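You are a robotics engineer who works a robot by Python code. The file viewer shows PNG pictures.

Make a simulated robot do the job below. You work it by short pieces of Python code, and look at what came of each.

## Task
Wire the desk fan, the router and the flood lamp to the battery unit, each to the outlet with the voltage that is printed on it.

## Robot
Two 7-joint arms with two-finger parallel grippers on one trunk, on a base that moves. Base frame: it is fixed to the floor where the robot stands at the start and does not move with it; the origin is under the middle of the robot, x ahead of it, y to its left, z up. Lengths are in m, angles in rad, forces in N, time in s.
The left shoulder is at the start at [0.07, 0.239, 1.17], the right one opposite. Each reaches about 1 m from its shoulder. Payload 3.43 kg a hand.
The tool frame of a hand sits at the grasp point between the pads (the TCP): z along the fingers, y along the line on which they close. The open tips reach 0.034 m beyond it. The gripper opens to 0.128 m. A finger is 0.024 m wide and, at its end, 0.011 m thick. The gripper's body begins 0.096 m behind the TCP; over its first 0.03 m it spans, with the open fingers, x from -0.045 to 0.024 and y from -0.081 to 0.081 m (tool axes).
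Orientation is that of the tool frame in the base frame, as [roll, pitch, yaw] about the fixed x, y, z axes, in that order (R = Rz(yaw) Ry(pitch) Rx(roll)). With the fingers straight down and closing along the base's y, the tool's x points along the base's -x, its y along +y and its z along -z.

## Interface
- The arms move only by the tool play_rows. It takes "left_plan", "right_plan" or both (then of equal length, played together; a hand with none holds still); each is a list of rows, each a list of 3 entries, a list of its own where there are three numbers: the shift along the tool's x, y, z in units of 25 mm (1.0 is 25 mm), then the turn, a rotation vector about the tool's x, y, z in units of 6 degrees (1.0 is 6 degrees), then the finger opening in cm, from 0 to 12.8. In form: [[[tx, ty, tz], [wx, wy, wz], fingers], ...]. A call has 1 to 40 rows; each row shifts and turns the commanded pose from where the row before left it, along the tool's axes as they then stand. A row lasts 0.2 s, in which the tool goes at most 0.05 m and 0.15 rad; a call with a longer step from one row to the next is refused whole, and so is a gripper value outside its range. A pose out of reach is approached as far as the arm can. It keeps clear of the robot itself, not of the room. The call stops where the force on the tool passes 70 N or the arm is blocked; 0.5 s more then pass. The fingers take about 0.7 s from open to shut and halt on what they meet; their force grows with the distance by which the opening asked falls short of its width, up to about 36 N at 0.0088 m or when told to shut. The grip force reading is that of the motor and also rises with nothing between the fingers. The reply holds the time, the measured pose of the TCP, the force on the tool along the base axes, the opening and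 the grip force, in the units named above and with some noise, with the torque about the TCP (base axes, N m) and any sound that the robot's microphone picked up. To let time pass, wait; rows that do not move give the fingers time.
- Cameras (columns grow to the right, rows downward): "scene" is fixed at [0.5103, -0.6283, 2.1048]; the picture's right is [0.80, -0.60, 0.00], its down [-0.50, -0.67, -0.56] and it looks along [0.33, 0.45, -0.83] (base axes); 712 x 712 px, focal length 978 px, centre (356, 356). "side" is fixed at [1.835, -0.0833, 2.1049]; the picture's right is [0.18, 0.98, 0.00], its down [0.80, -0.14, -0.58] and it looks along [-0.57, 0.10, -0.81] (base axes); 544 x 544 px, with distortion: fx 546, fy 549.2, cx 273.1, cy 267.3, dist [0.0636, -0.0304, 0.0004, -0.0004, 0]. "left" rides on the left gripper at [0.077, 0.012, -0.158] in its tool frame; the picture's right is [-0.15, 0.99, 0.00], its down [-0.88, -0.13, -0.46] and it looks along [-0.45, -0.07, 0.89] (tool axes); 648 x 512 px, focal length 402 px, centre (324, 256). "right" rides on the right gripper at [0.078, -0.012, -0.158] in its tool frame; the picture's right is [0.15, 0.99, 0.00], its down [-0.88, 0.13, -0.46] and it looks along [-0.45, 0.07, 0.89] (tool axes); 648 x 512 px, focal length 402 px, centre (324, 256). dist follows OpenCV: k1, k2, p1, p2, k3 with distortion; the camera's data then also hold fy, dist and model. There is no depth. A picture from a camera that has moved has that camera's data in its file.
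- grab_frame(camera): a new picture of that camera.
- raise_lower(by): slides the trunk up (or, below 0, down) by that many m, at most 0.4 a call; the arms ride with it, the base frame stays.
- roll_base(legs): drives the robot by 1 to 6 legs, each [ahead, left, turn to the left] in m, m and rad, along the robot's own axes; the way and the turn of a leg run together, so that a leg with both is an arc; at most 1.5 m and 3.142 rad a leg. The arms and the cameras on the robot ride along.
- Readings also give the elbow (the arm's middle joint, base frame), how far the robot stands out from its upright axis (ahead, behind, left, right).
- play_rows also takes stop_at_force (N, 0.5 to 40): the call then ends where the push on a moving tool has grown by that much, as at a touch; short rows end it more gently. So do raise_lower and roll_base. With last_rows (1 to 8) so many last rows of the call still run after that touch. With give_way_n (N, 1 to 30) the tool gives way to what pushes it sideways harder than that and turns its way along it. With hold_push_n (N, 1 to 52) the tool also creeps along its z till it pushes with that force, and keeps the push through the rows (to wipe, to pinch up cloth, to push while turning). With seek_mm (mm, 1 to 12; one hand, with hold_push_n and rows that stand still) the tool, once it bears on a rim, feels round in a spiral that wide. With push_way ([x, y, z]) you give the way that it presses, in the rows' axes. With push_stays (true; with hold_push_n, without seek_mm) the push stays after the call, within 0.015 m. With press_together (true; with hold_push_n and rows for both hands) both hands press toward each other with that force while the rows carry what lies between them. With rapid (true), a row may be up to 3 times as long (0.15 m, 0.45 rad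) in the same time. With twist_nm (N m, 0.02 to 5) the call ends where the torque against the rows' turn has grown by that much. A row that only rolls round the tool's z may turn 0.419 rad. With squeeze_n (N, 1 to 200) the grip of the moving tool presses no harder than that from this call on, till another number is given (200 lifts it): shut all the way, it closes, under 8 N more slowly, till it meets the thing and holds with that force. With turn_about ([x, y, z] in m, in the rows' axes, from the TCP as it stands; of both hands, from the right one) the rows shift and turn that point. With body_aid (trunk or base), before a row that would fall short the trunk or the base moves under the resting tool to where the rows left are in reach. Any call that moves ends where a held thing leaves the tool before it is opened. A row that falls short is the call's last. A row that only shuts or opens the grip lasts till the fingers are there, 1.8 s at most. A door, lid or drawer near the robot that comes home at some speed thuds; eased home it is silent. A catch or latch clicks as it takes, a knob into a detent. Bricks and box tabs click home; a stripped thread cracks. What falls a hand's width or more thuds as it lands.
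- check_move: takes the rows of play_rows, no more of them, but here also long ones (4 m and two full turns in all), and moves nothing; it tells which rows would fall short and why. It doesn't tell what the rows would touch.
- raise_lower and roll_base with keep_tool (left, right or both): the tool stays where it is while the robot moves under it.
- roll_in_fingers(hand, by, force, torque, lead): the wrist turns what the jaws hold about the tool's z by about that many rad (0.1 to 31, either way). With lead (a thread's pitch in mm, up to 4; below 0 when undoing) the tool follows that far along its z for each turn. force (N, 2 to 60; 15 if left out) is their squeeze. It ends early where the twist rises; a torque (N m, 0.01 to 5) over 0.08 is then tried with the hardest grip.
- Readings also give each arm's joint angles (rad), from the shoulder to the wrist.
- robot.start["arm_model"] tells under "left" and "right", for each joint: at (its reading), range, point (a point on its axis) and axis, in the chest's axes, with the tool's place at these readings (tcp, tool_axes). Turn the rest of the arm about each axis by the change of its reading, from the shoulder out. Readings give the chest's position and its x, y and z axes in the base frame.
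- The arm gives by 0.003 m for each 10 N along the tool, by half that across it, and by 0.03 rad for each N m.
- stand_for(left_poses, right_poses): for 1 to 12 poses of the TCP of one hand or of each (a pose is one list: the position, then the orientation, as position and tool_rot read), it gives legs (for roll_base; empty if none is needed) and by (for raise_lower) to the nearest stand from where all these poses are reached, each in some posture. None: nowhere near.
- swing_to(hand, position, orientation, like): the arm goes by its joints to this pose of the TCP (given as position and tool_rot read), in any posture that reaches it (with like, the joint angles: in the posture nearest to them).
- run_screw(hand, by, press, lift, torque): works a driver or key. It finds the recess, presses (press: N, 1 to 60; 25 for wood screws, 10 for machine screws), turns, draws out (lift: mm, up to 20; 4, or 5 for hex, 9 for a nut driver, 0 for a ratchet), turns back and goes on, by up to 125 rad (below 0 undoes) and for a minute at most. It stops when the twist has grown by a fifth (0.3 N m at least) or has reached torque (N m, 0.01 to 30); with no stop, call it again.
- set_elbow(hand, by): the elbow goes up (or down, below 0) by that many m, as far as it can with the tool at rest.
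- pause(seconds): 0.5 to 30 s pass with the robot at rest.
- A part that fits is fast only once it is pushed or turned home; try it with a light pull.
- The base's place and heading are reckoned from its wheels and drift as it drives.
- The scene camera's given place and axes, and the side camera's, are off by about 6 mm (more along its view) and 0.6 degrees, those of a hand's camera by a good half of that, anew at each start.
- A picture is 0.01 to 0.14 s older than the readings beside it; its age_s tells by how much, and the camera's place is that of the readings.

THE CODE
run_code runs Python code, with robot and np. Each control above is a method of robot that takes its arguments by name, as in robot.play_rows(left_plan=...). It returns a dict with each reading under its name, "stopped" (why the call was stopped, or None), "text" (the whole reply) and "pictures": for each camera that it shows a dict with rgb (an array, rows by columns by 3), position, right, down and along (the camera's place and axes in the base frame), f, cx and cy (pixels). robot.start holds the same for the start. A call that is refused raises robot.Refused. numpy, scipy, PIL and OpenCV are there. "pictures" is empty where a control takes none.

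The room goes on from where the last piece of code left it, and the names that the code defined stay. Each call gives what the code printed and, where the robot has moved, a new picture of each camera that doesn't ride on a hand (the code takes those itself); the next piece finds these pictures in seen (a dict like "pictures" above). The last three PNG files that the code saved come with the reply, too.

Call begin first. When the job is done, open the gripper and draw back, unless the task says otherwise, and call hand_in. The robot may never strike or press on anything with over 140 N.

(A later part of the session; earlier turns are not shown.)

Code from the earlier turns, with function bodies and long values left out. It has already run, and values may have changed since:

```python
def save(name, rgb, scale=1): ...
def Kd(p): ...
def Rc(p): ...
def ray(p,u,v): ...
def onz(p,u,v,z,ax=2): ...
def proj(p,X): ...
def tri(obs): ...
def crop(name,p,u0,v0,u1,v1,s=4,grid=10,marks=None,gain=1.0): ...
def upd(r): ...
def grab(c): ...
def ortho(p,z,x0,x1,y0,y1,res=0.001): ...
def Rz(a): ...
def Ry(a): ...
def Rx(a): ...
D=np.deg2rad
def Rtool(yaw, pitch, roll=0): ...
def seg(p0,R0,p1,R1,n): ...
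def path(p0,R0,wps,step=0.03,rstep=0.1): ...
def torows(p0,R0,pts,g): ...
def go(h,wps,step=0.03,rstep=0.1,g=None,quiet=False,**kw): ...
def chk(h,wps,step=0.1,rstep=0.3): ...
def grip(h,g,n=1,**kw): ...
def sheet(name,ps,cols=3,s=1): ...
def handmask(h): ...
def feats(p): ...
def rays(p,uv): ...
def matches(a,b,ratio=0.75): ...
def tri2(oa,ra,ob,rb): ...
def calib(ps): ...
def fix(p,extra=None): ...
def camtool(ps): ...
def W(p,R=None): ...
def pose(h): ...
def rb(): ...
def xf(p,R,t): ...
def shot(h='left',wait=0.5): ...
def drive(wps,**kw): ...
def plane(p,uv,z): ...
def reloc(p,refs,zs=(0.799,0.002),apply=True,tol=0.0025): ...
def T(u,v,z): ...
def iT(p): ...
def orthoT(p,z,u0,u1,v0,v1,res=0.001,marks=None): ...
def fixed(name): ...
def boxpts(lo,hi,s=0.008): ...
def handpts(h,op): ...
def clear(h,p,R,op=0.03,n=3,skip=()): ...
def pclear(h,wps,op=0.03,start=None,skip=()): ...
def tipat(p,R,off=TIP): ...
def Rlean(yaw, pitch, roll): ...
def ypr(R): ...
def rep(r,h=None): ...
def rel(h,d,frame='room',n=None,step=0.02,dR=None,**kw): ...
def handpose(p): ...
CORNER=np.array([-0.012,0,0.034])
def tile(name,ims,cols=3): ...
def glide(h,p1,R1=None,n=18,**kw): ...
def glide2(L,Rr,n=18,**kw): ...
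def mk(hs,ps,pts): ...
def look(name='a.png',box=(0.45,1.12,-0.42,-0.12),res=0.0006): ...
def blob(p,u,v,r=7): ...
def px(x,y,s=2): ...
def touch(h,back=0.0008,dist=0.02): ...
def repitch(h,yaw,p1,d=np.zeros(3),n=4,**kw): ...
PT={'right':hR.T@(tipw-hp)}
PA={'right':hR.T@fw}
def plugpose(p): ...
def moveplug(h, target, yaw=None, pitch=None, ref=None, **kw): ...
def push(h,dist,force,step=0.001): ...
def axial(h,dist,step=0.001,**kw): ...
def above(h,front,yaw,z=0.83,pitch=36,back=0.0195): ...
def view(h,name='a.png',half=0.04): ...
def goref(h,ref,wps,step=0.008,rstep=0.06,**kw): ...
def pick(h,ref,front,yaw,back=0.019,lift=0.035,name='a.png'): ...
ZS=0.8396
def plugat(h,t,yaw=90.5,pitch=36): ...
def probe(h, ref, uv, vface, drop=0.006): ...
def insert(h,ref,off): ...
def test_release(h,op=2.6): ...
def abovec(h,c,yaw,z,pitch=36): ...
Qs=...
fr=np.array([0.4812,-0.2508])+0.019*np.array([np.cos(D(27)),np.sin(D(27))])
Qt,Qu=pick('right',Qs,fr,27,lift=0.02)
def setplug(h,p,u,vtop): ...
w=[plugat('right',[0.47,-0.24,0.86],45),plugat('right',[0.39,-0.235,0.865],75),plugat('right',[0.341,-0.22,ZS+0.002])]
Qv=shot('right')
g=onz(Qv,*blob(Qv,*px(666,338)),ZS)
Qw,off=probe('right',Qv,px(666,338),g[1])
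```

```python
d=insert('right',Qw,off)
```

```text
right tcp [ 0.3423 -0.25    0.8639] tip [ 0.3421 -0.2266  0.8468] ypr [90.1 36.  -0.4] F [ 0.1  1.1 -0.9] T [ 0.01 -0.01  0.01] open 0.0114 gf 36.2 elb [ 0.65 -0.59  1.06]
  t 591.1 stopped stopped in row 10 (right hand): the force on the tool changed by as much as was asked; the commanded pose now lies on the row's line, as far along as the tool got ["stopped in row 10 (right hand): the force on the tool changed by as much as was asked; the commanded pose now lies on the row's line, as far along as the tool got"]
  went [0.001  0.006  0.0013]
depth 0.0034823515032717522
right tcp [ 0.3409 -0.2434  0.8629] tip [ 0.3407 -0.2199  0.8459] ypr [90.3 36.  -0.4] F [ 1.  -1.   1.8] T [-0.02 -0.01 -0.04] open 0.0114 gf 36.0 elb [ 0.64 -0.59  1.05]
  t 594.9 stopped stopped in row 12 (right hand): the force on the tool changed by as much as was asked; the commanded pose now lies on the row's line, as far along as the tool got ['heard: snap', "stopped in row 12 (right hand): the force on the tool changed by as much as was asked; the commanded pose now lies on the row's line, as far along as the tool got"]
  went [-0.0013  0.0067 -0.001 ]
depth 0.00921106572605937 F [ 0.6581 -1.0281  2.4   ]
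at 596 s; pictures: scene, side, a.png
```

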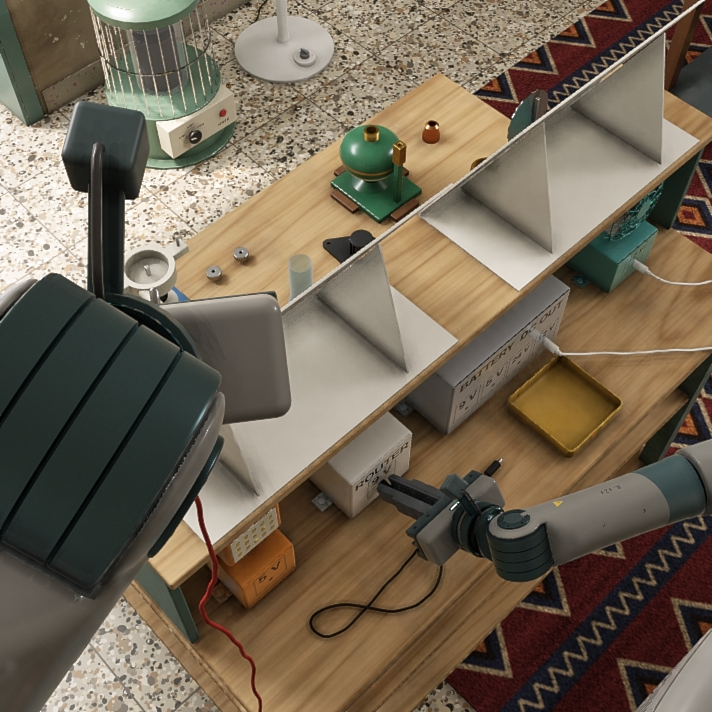

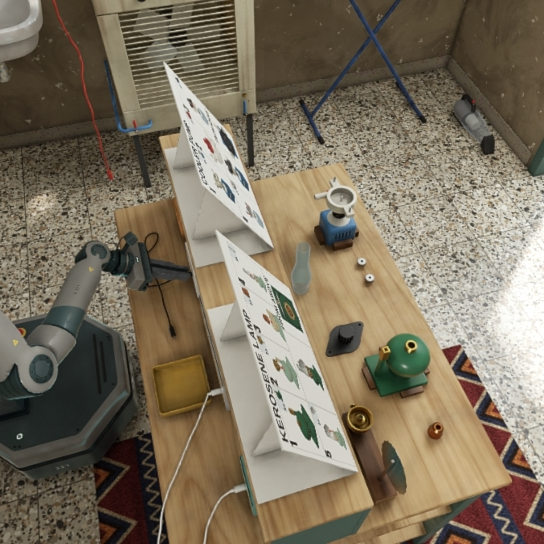

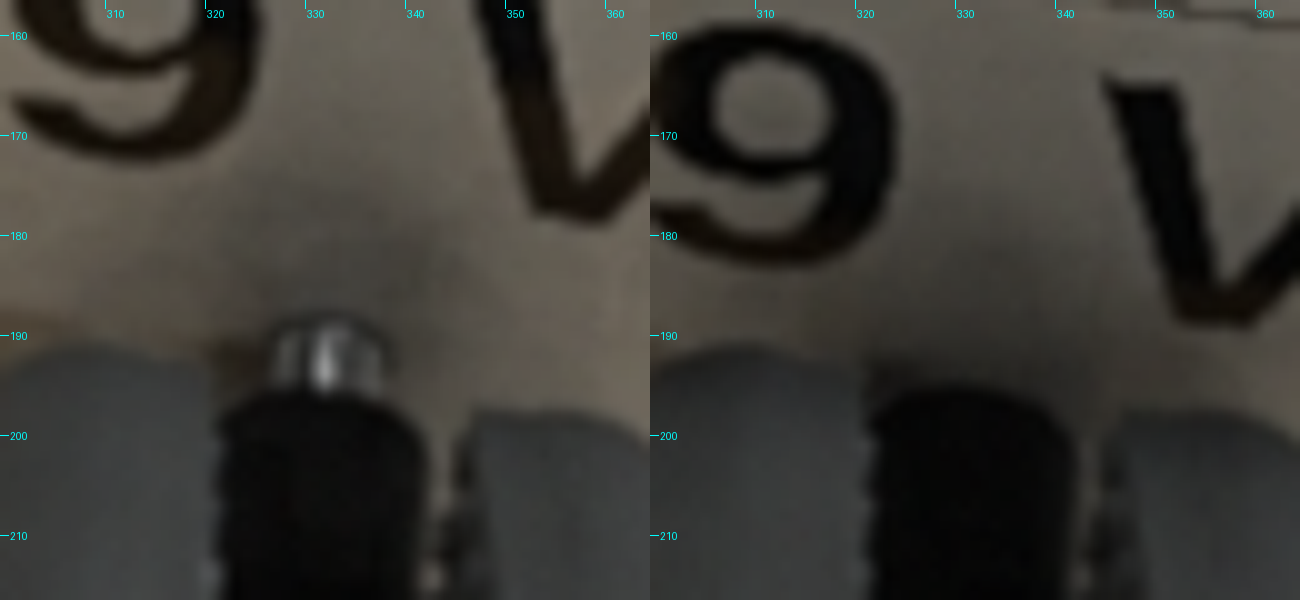

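```python
import inspect
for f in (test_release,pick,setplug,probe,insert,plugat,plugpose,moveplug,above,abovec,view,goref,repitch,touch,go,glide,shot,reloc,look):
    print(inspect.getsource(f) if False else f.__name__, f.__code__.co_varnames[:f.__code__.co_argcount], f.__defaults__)
print(pose('right'))
r=test_release('right')
print(pose('right'))
```

```text
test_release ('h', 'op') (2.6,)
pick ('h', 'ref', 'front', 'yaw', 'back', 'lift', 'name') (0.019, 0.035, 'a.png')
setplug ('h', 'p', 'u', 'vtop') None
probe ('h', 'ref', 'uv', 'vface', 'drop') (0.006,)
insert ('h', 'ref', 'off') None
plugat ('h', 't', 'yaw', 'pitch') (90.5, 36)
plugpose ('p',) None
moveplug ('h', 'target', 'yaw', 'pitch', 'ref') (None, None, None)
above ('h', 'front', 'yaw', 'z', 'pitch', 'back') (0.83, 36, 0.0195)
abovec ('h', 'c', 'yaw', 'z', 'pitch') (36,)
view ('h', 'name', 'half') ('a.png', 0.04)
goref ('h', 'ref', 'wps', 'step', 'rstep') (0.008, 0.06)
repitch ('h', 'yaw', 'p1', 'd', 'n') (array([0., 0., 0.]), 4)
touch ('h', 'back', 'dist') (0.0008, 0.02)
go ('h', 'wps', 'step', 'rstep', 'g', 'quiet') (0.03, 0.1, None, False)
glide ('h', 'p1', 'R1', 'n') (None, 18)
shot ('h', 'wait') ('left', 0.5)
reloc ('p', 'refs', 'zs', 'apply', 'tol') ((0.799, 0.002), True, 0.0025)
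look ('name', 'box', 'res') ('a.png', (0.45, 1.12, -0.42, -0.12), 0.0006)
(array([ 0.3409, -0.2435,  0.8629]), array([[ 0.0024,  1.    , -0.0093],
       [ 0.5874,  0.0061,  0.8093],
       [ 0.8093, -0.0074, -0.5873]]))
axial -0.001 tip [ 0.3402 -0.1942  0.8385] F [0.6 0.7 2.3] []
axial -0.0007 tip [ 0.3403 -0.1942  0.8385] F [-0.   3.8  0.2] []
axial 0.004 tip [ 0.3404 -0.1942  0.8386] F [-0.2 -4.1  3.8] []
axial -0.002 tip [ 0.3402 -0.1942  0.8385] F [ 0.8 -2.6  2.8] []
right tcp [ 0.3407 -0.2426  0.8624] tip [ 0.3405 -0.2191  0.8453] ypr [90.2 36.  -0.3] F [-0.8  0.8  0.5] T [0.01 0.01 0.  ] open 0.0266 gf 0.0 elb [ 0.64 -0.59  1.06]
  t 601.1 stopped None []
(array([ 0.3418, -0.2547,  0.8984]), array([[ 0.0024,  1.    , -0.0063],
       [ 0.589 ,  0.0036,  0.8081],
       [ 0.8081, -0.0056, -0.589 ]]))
at 603 s; pictures: scene, side
```

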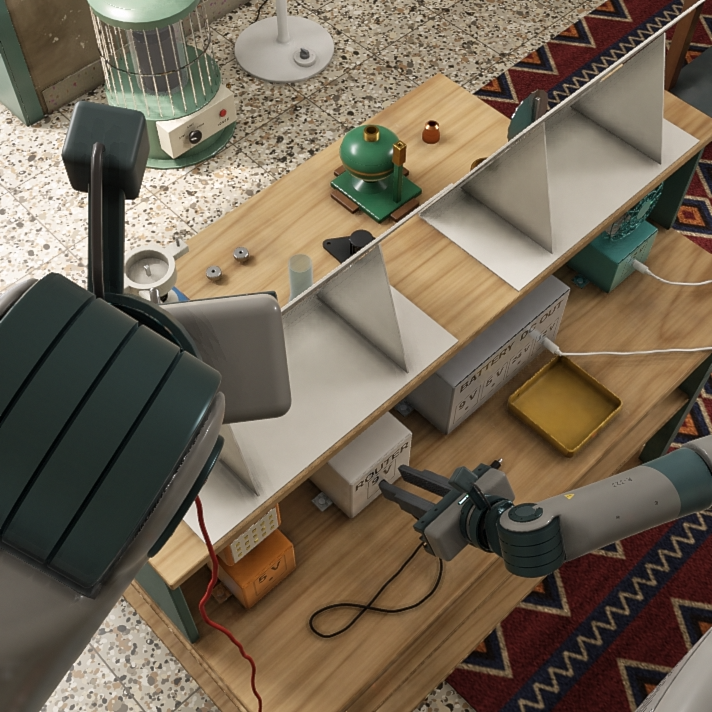

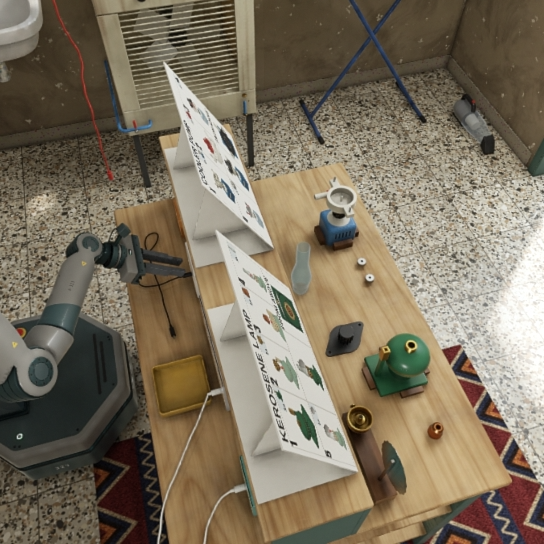

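```python
wps=[above('right',np.array([0.37,-0.27]),70,0.90), above('right',np.array([0.503,-0.289]),20,0.87)]
print(pclear('right',wps,0.028))
print(chk('right',wps))
```

```text
0 [ 0.3563 -0.3075  0.9297] min (0.028, 'finger', 'router') end [(0.064, 'finger', 'router'), (0.116, 'finger', 'battery')]
1 [ 0.4655 -0.3027  0.8997] min (0.06, 'body', 'router') end [(0.06, 'body', 'router'), (0.064, 'finger', 'battery')]
None
5 rows: every row is in reach
{'stopped': None, 'text': 'every row is in reach', 'every row is in reach': '', 'pictures': {}}
at 603 s; pictures: scene, side
```

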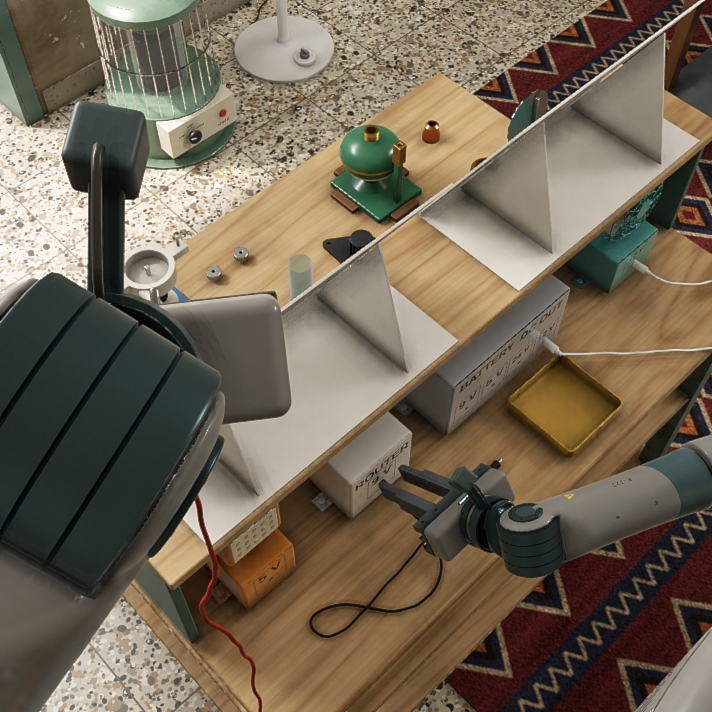

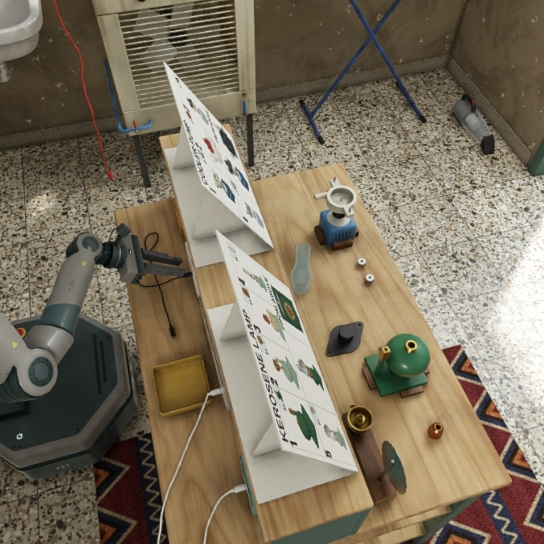

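```python
go('right',wps,g=2.8)
p=view('right',half=0.06)
save(p['rgb'] if isinstance(p,dict) else p,'b.png') if False else None
from PIL import Image
q=shot('right'); Image.fromarray(q['rgb']).resize((1296,1024),Image.LANCZOS).save('b.png')
```

```text
right tcp [ 0.4629 -0.3019  0.8993] tip [ 0.4849 -0.2937  0.8822] ypr [20.3 36.1  0.1] F [ 0.5 -0.5  0.2] T [-0.03 -0.01 -0.01] open 0.0277 gf 0.1 elb [ 0.43 -0.67  1.  ]
  t 605.5 stopped None []
corner [ 0.4836 -0.2972  0.8702] [20.3 36.   0.1]
at 607 s; pictures: scene, side, a.png, b.png
```

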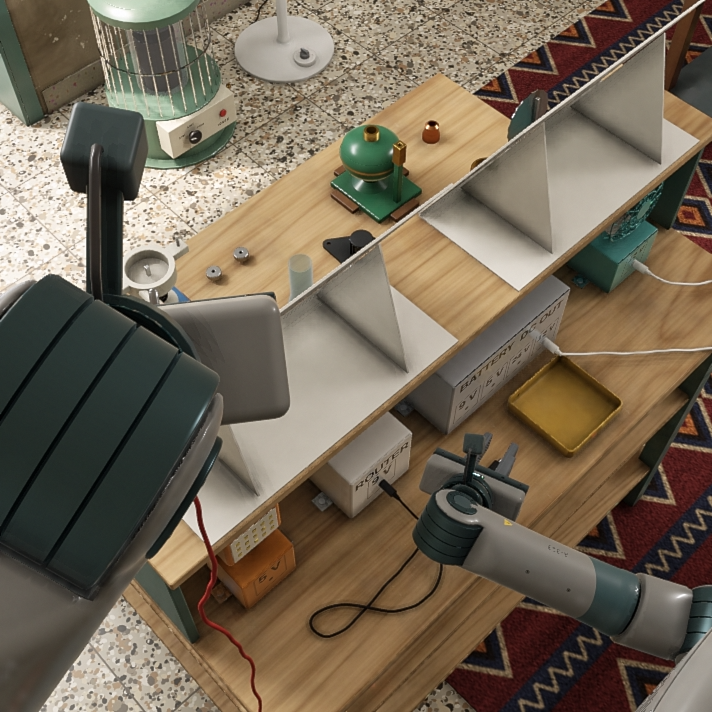

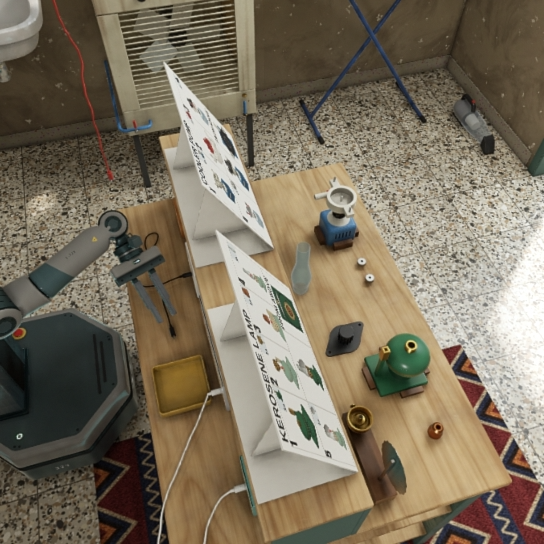

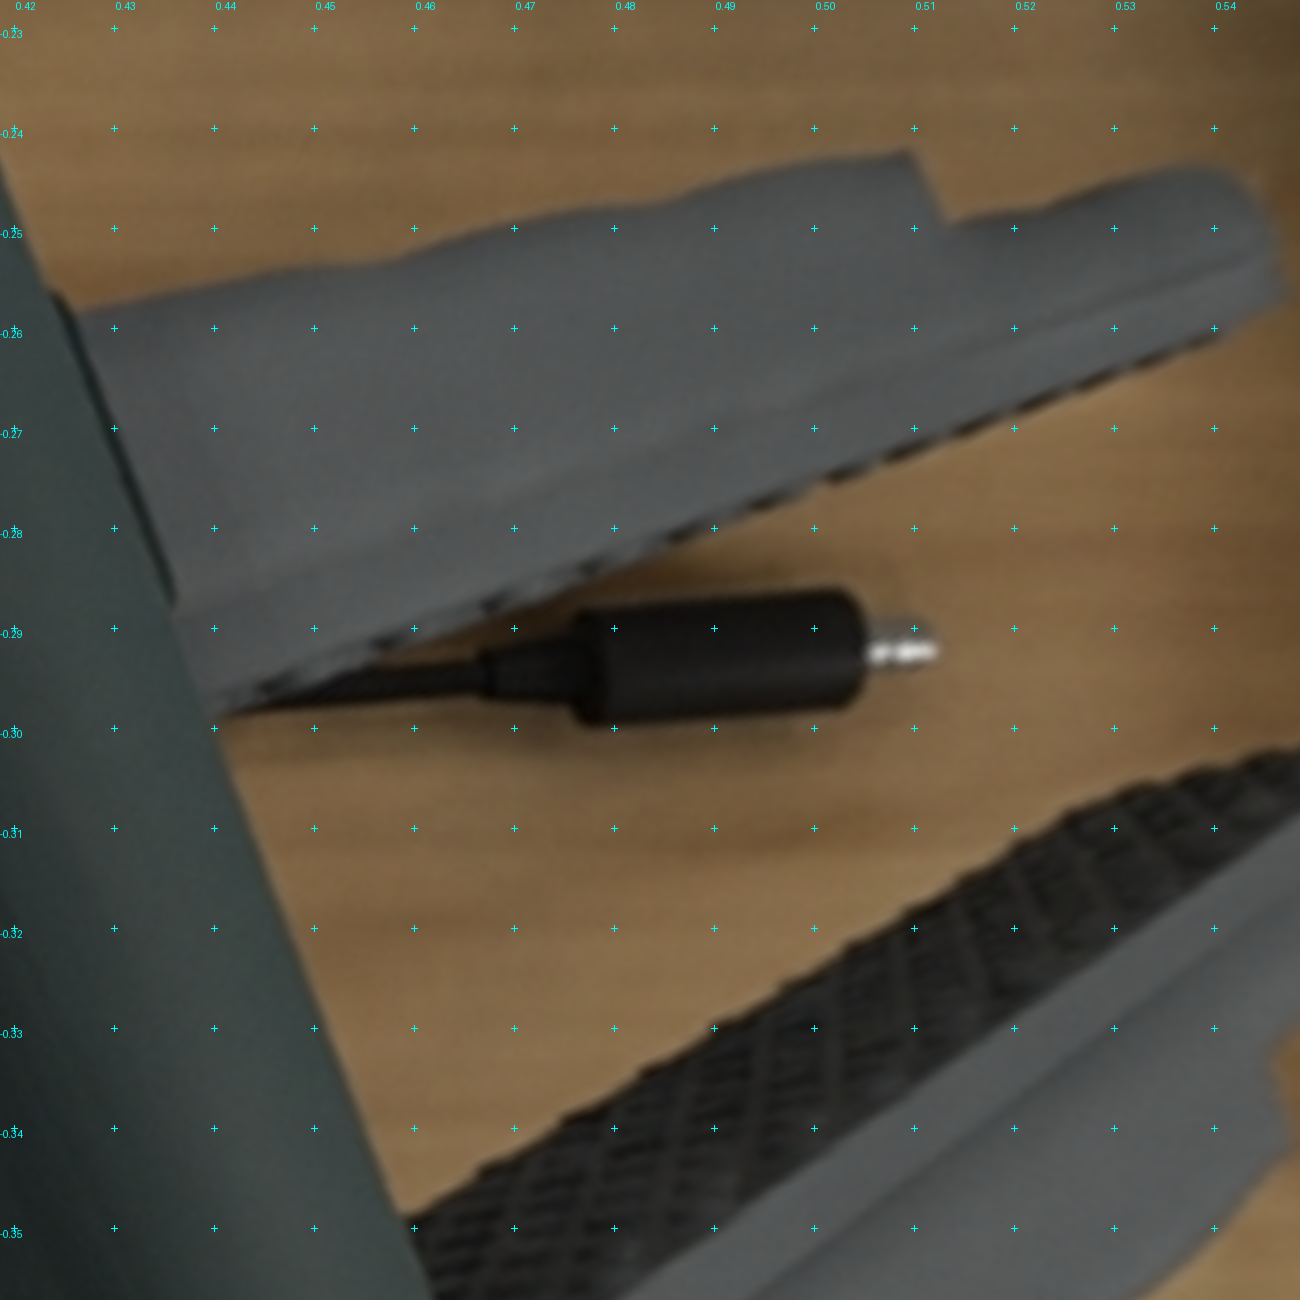

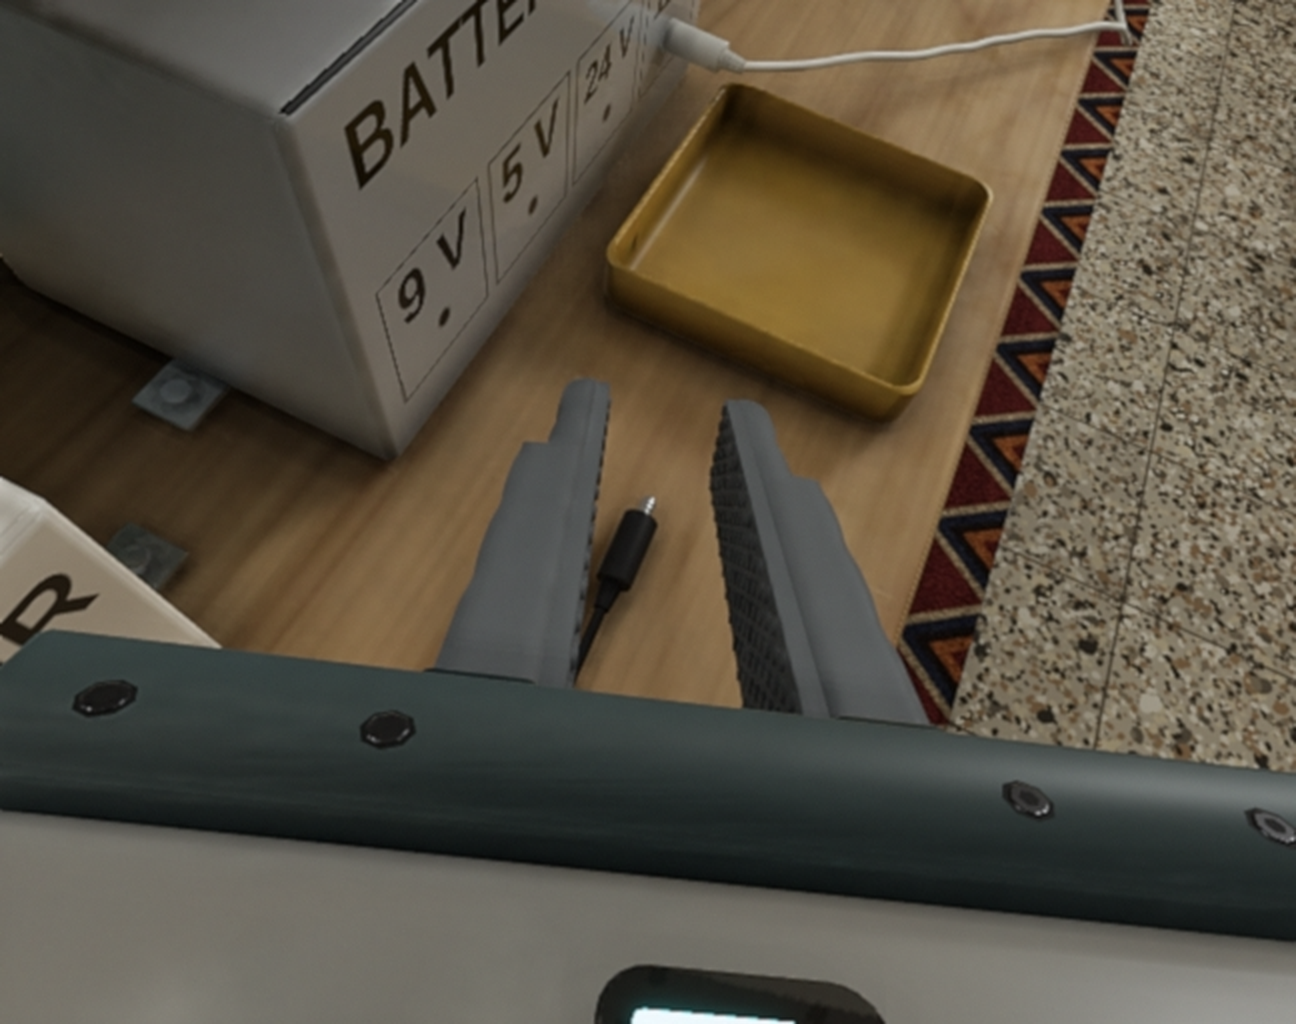

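```python
wps=[above('right',np.array([0.504,-0.292]),18,0.828)]
print(pclear('right',wps,0.028))
go('right',wps,step=0.015)
p=view('right')
```

```text
0 [ 0.466  -0.3043  0.8577] min (0.048, 'body', 'router') end [(0.048, 'body', 'router'), (0.067, 'finger', 'battery')]
None
right tcp [ 0.4685 -0.3051  0.8569] tip [ 0.4908 -0.2978  0.8398] ypr [18.  36.  -0.3] F [-0.5 -0.9  0. ] T [-0.02 -0.03  0.  ] open 0.0277 gf 0.1 elb [ 0.41 -0.68  0.99]
  t 607.6 stopped None []
corner [ 0.4869 -0.2987  0.8262] [18.  36.1 -0.3]
at 608 s; pictures: scene, side, a.png
```

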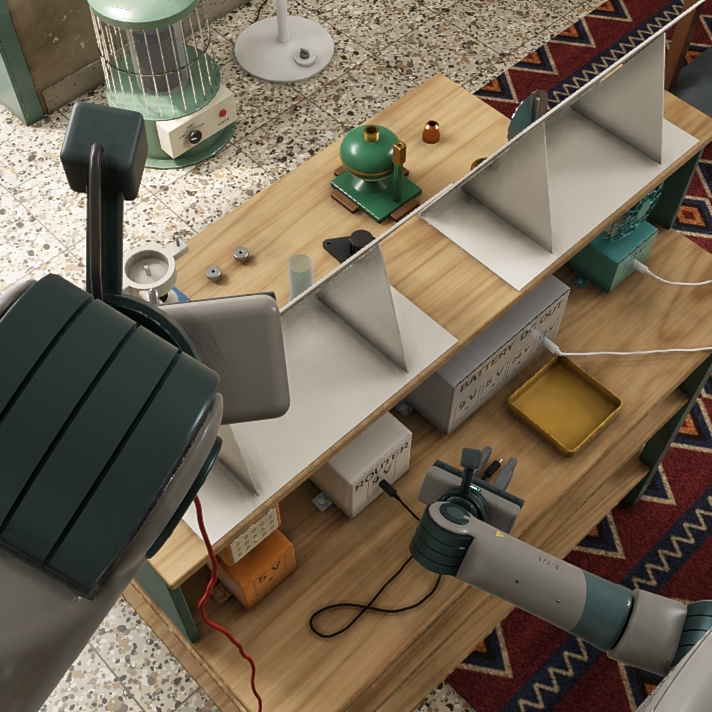

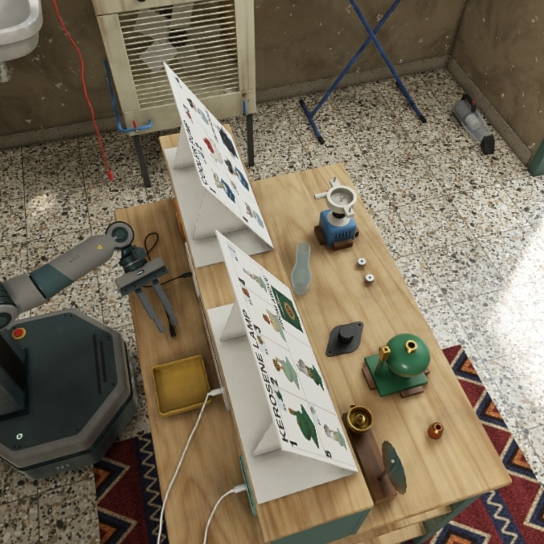

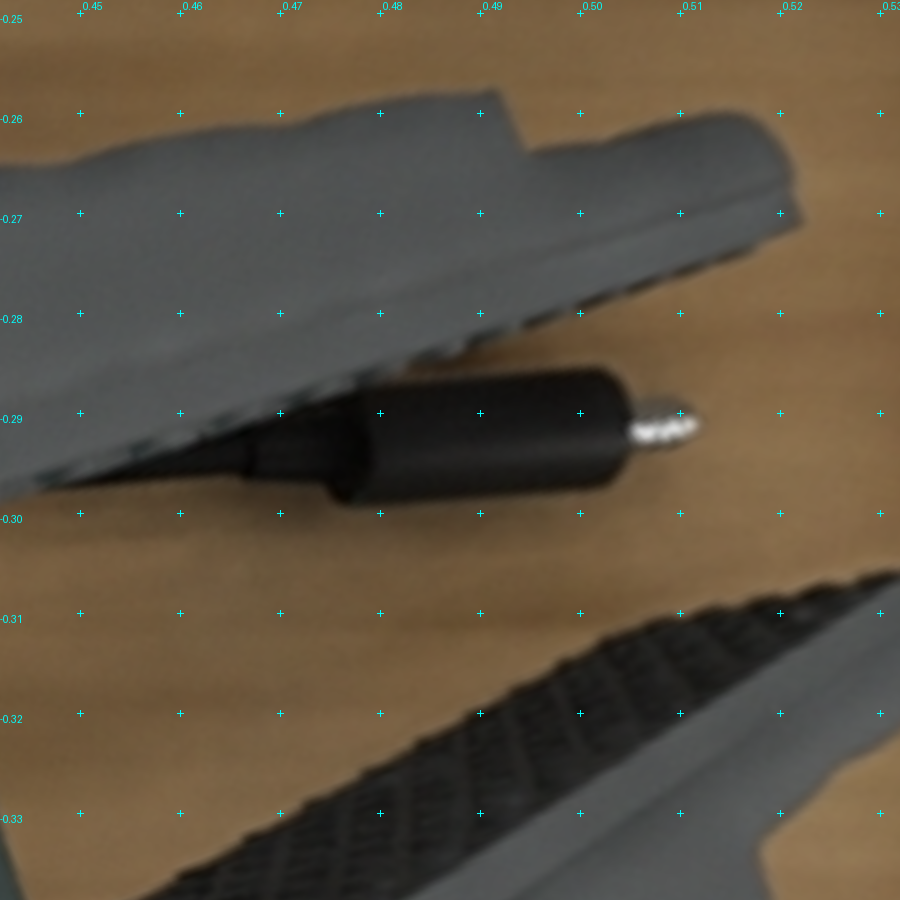

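```python
pg,pl=pick('right',p,np.array([0.5016,-0.2888]),18)
```

```text
right tcp [ 0.4653 -0.2997  0.8406] tip [ 0.4877 -0.2924  0.8236] ypr [18.  35.8  0.3] F [ 0.5 -0.1 -0.1] T [-0.   -0.01  0.04] open 0.0277 gf 0.0 elb [ 0.41 -0.68  0.99]
  t 609.3 stopped None []
touch True corner [ 0.484  -0.2935  0.7999] F [ 0.   0.3 -0.2]
right tcp [ 0.4653 -0.3015  0.8297] tip [ 0.4877 -0.2943  0.8127] ypr [18.  35.9  0.3] F [-0.1 -0.5 -0.8] T [ 0.04  0.02 -0.01] open 0.0116 gf 36.2 elb [ 0.41 -0.67  1.  ]
  t 612.5 stopped None []
right tcp [ 0.4651 -0.2997  0.8662] tip [ 0.4875 -0.2926  0.8492] ypr [18.  35.9  0.3] F [-0.6  0.5 -0.4] T [ 0.02 -0.    0.  ] open 0.0114 gf 35.8 elb [ 0.41 -0.67  1.  ]
  t 614.6 stopped None []
at 615 s; pictures: scene, side, a.png
```

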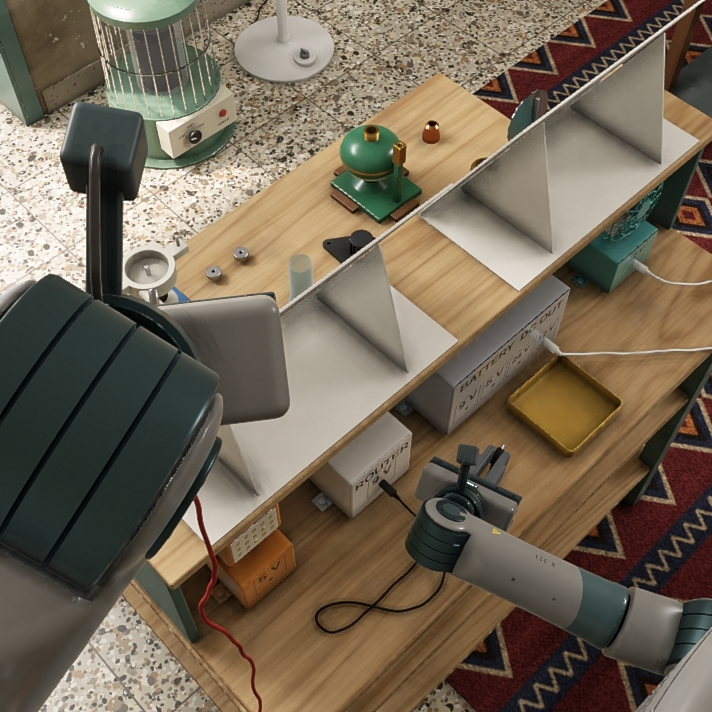

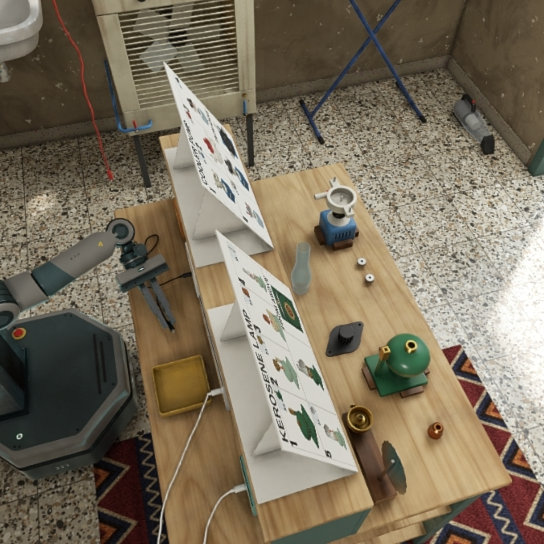

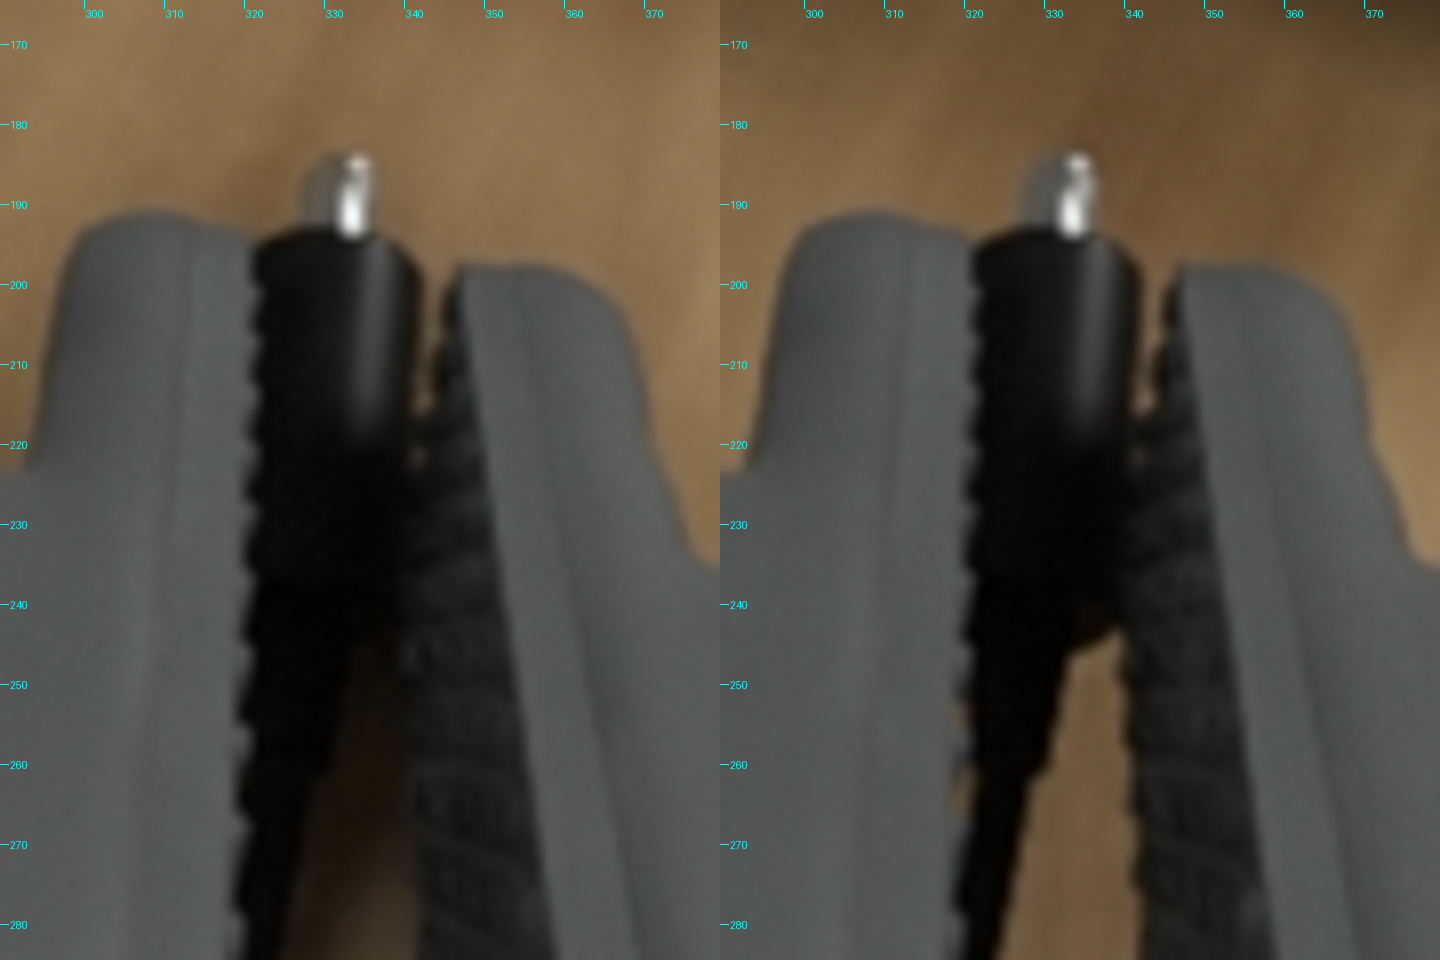

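```python
setplug('right',pg,332.3,183.8)
wps=[plugat('right',[0.52,-0.27,0.85],55),plugat('right',[0.522,-0.235,ZS+0.006]),plugat('right',[0.522,-0.22,ZS+0.002])]
print(pclear('right',wps,0.012)); chk('right',wps)
```

```text
tip in tool [ 0.0102 -0.0004  0.0555] [0.5853 0.0046 0.8108] ahead of corner 0.03039664867601605
0 [ 0.4911 -0.3119  0.8744] min (0.059, 'body', 'router') end [(0.069, 'finger', 'tray'), (0.071, 'finger', 'battery')]
1 [ 0.5228 -0.2859  0.87  ] min (0.046, 'finger', 'tray') end [(0.046, 'finger', 'tray'), (0.048, 'finger', 'battery')]
2 [ 0.5228 -0.2709  0.866 ] min (0.033, 'finger', 'battery') end [(0.033, 'finger', 'battery'), (0.045, 'finger', 'tray')]
None
7 rows: every row is in reach
at 615 s; pictures: scene, side
```

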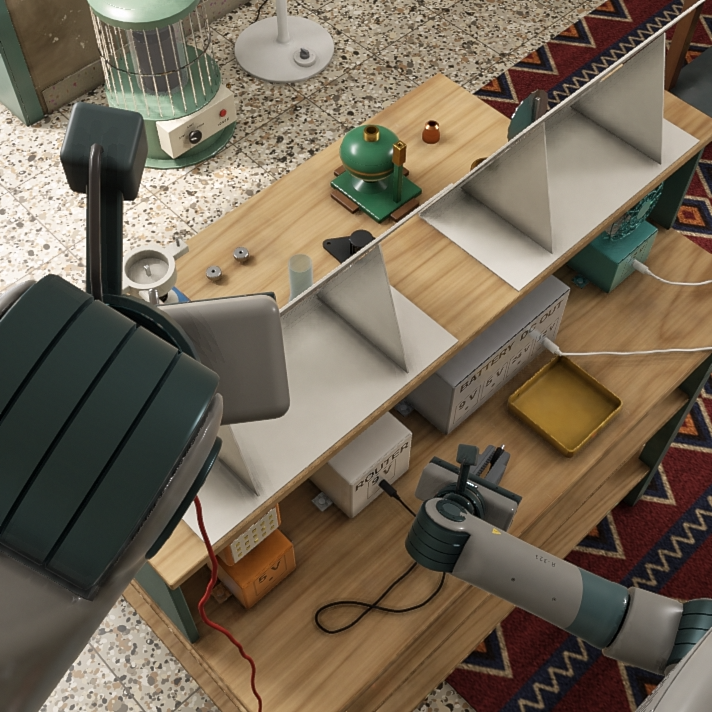

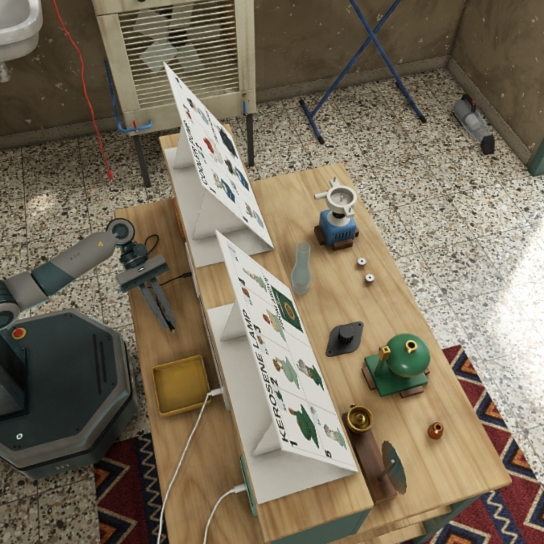

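```python
go('right',wps[:2],step=0.02,rstep=0.1)
q=shot('right')
goref('right',q,wps[2:])
pic=shot('right'); Image.fromarray(pic['rgb']).resize((1296,1024),Image.LANCZOS).save('b.png')
print(plugpose(pic), proj(pic,np.array([0.522,-0.205,ZS])))
```

```text
right tcp [ 0.5233 -0.2841  0.8714] tip [ 0.5231 -0.2607  0.8543] ypr [90.4 36.   0.1] F [-1.1 -0.2 -0.4] T [0.01 0.01 0.01] open 0.0114 gf 36.3 elb [ 0.73 -0.74  1.09]
  t 618.9 stopped None []
right tcp [ 0.5219 -0.2702  0.8658] tip [ 0.5217 -0.2467  0.8487] ypr [90.4 36.   0.1] F [-0.4 -0.4 -0.4] T [-0.04 -0.03 -0.02] open 0.0114 gf 36.5 elb [ 0.72 -0.73  1.09]
  t 621.2 stopped None []
(array([ 0.5217, -0.2206,  0.8422]), array([-0.0053,  1.0001, -0.0019])) [334.7635 165.545 ]
at 622 s; pictures: scene, side, b.png
```

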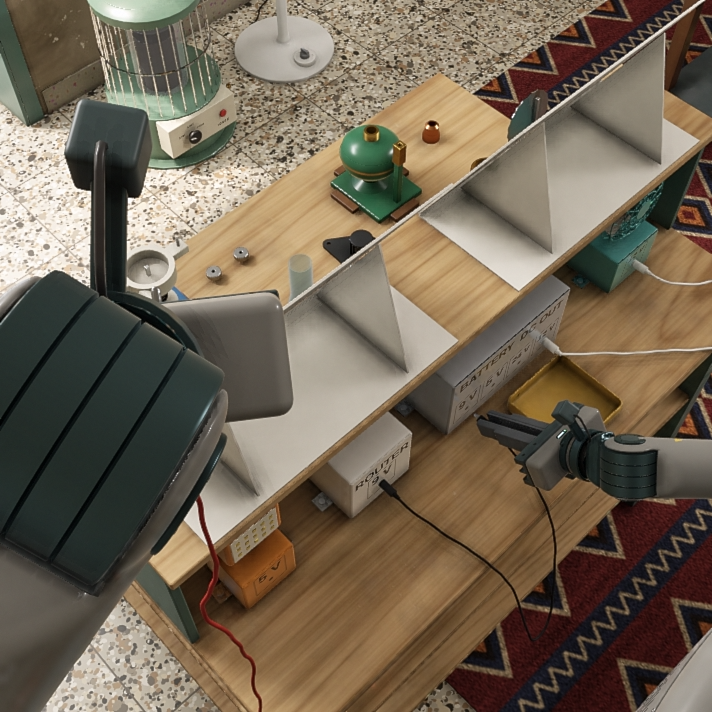

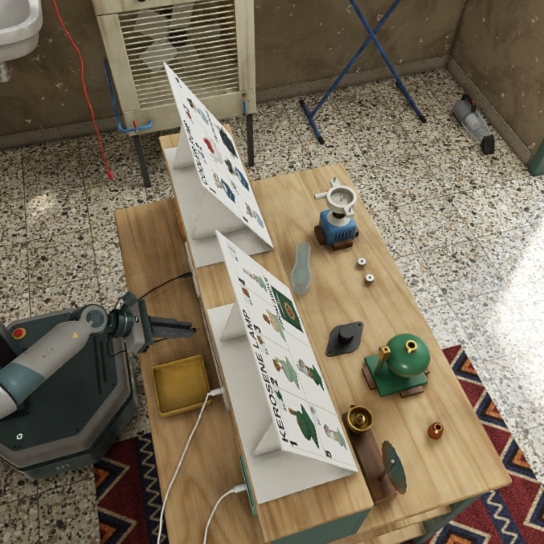

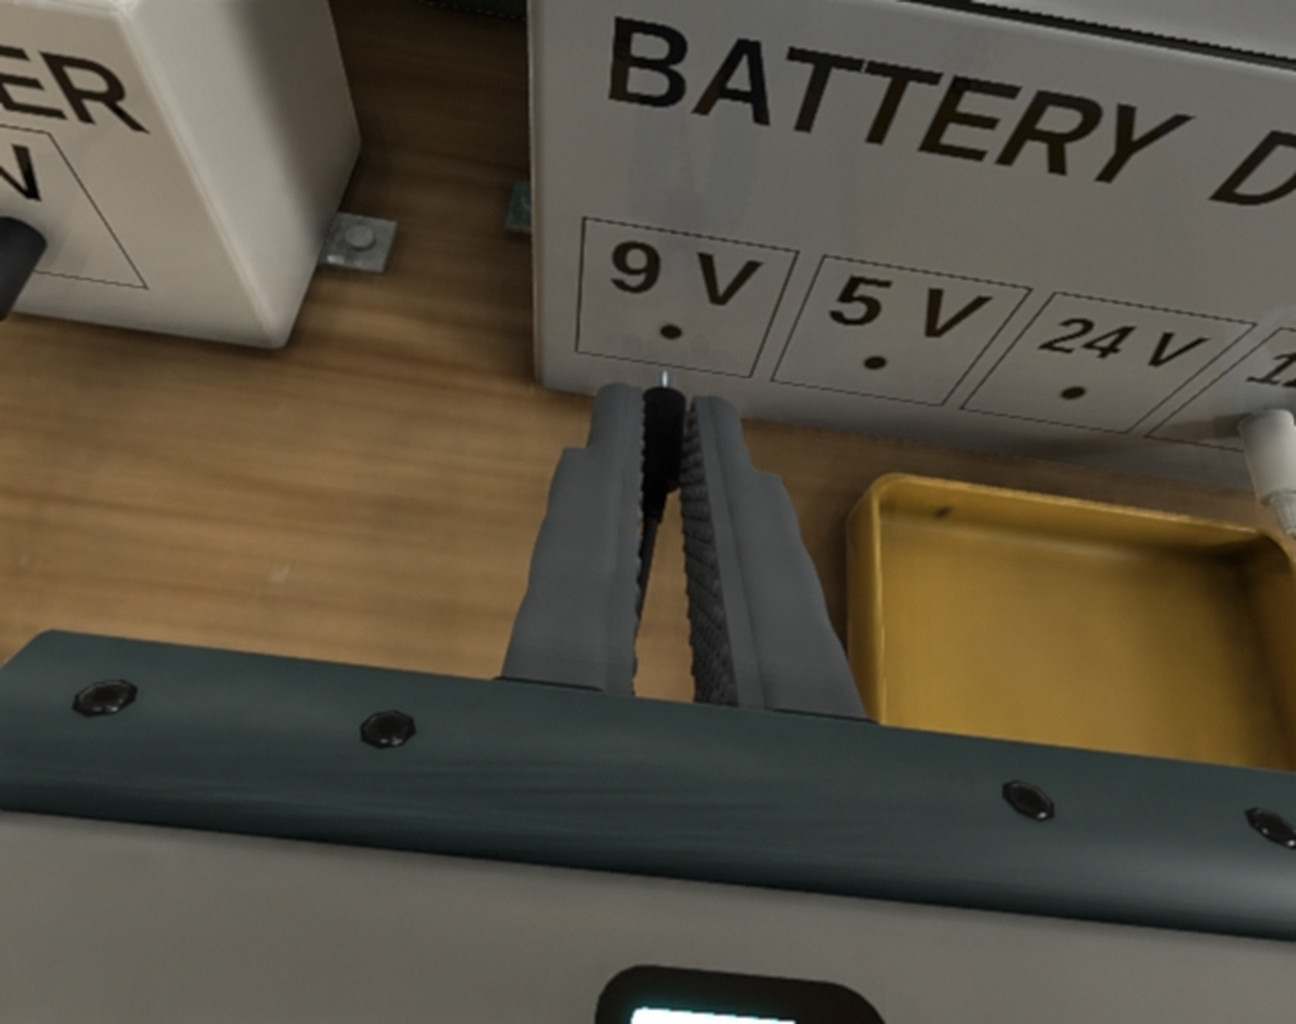

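```python
hp=px(671,331)
g=onz(pic,*blob(pic,*hp),ZS); print(g)
pic2,off=probe('right',pic,hp,g[1])
```

```text
[ 0.5221 -0.2049  0.8396]
hole px [334.9823 165.5304] socket guess [ 0.5221 -0.2049  0.8396]
right tcp [ 0.5218 -0.2624  0.8585] tip [ 0.5216 -0.2389  0.8414] ypr [90.5 36.   0. ] F [ 0.1 -0.3 -0.5] T [ 0.01  0.01 -0.01] open 0.0114 gf 35.7 elb [ 0.72 -0.72  1.09]
  t 622.8 stopped None []
right tcp [ 0.5215 -0.254   0.8583] tip [ 0.5214 -0.2306  0.8412] ypr [90.5 36.   0.1] F [-0.6 -0.1 -0.6] T [ 0.01  0.02 -0.01] open 0.0114 gf 35.9 elb [ 0.71 -0.71  1.08]
  t 625.6 stopped stopped in row 11 (right hand): the force on the tool changed by as much as was asked; the commanded pose now lies on the row's line, as far along as the tool got ["stopped in row 11 (right hand): the force on the tool changed by as much as was asked; the commanded pose now lies on the row's line, as far along as the tool got"]
  went [-0.0003  0.0083 -0.0002]
touched True tip [ 0.521  -0.2043  0.8314] hole px [335.8284 179.7229] socket [ 0.5222 -0.2043  0.8362] offset [0.0012 0.     0.0048]
at 626 s; pictures: scene, side, a.png
```

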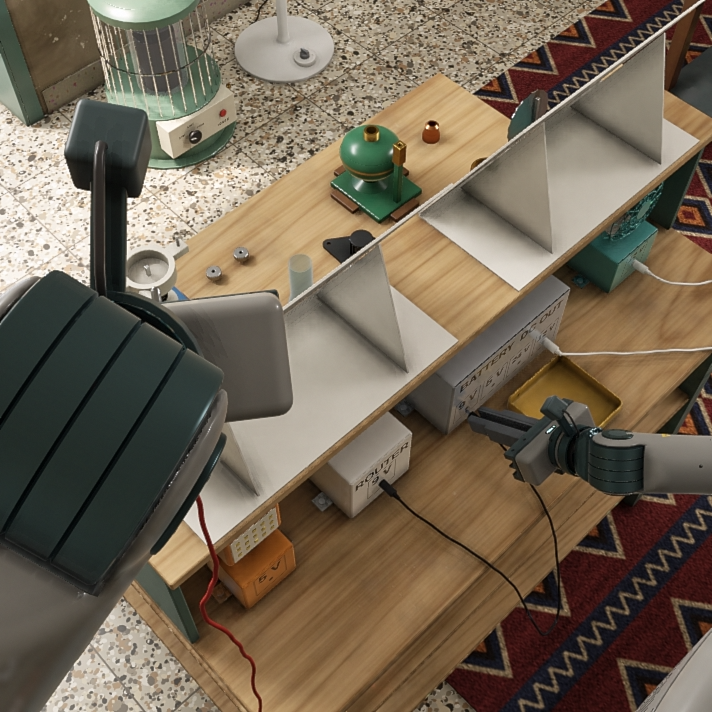

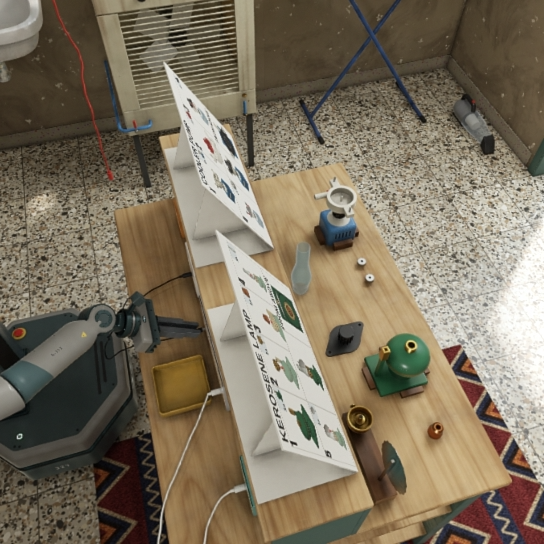

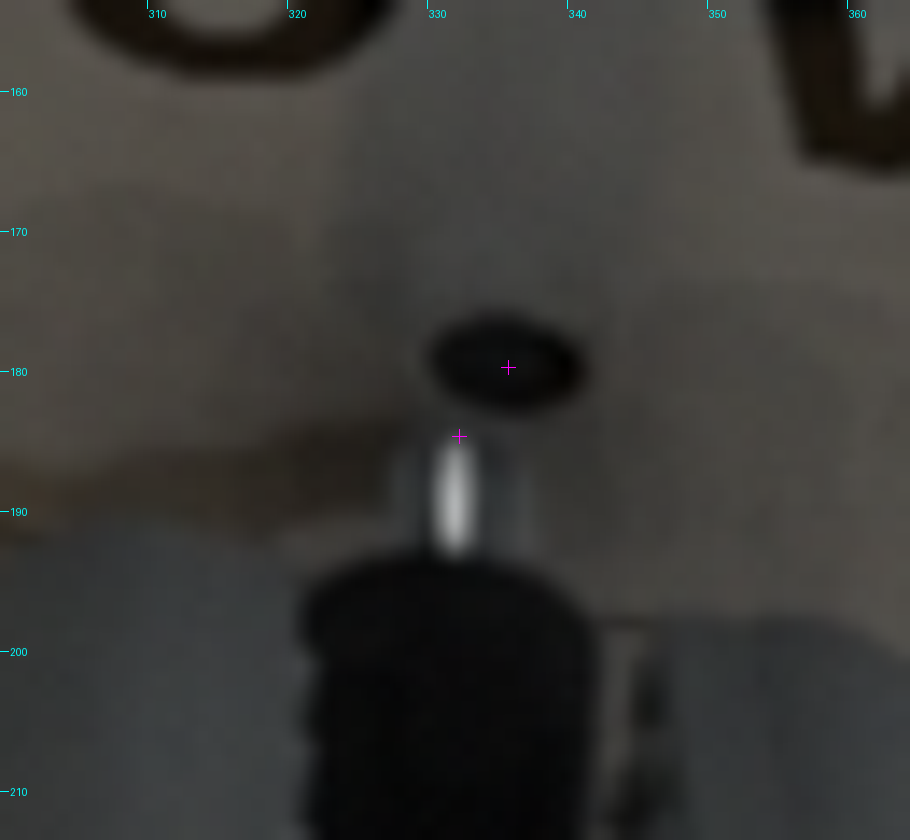

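```python
r=insert('right',pic2,off)
```

```text
right tcp [ 0.5227 -0.252   0.8625] tip [ 0.5224 -0.2285  0.8455] ypr [90.6 35.8 -0.3] F [-1.7 -0.8 -1. ] T [-0.07  0.03  0.07] open 0.0114 gf 36.1 elb [ 0.72 -0.71  1.09]
  t 630.0 stopped stopped in row 9 (right hand): the force on the tool changed by as much as was asked; the commanded pose now lies on the row's line, as far along as the tool got ["stopped in row 9 (right hand): the force on the tool changed by as much as was asked; the commanded pose now lies on the row's line, as far along as the tool got"]
  went [-0.0006  0.0048  0.0014]
depth 0.0029001440088377017
right tcp [ 0.523  -0.2438  0.8631] tip [ 0.5226 -0.2204  0.846 ] ypr [90.6 36.3 -0.3] F [ -0.9 -10.9   2.5] T [-0.17  0.02  0.  ] open 0.0114 gf 35.8 elb [ 0.72 -0.7   1.09]
  t 633.2 stopped None ['heard: snap']
  went [0.0001 0.0082 0.0006]
depth 0.008558950909238666 F [ -1.3535 -10.9535   2.    ]
at 634 s; pictures: scene, side, a.png
```

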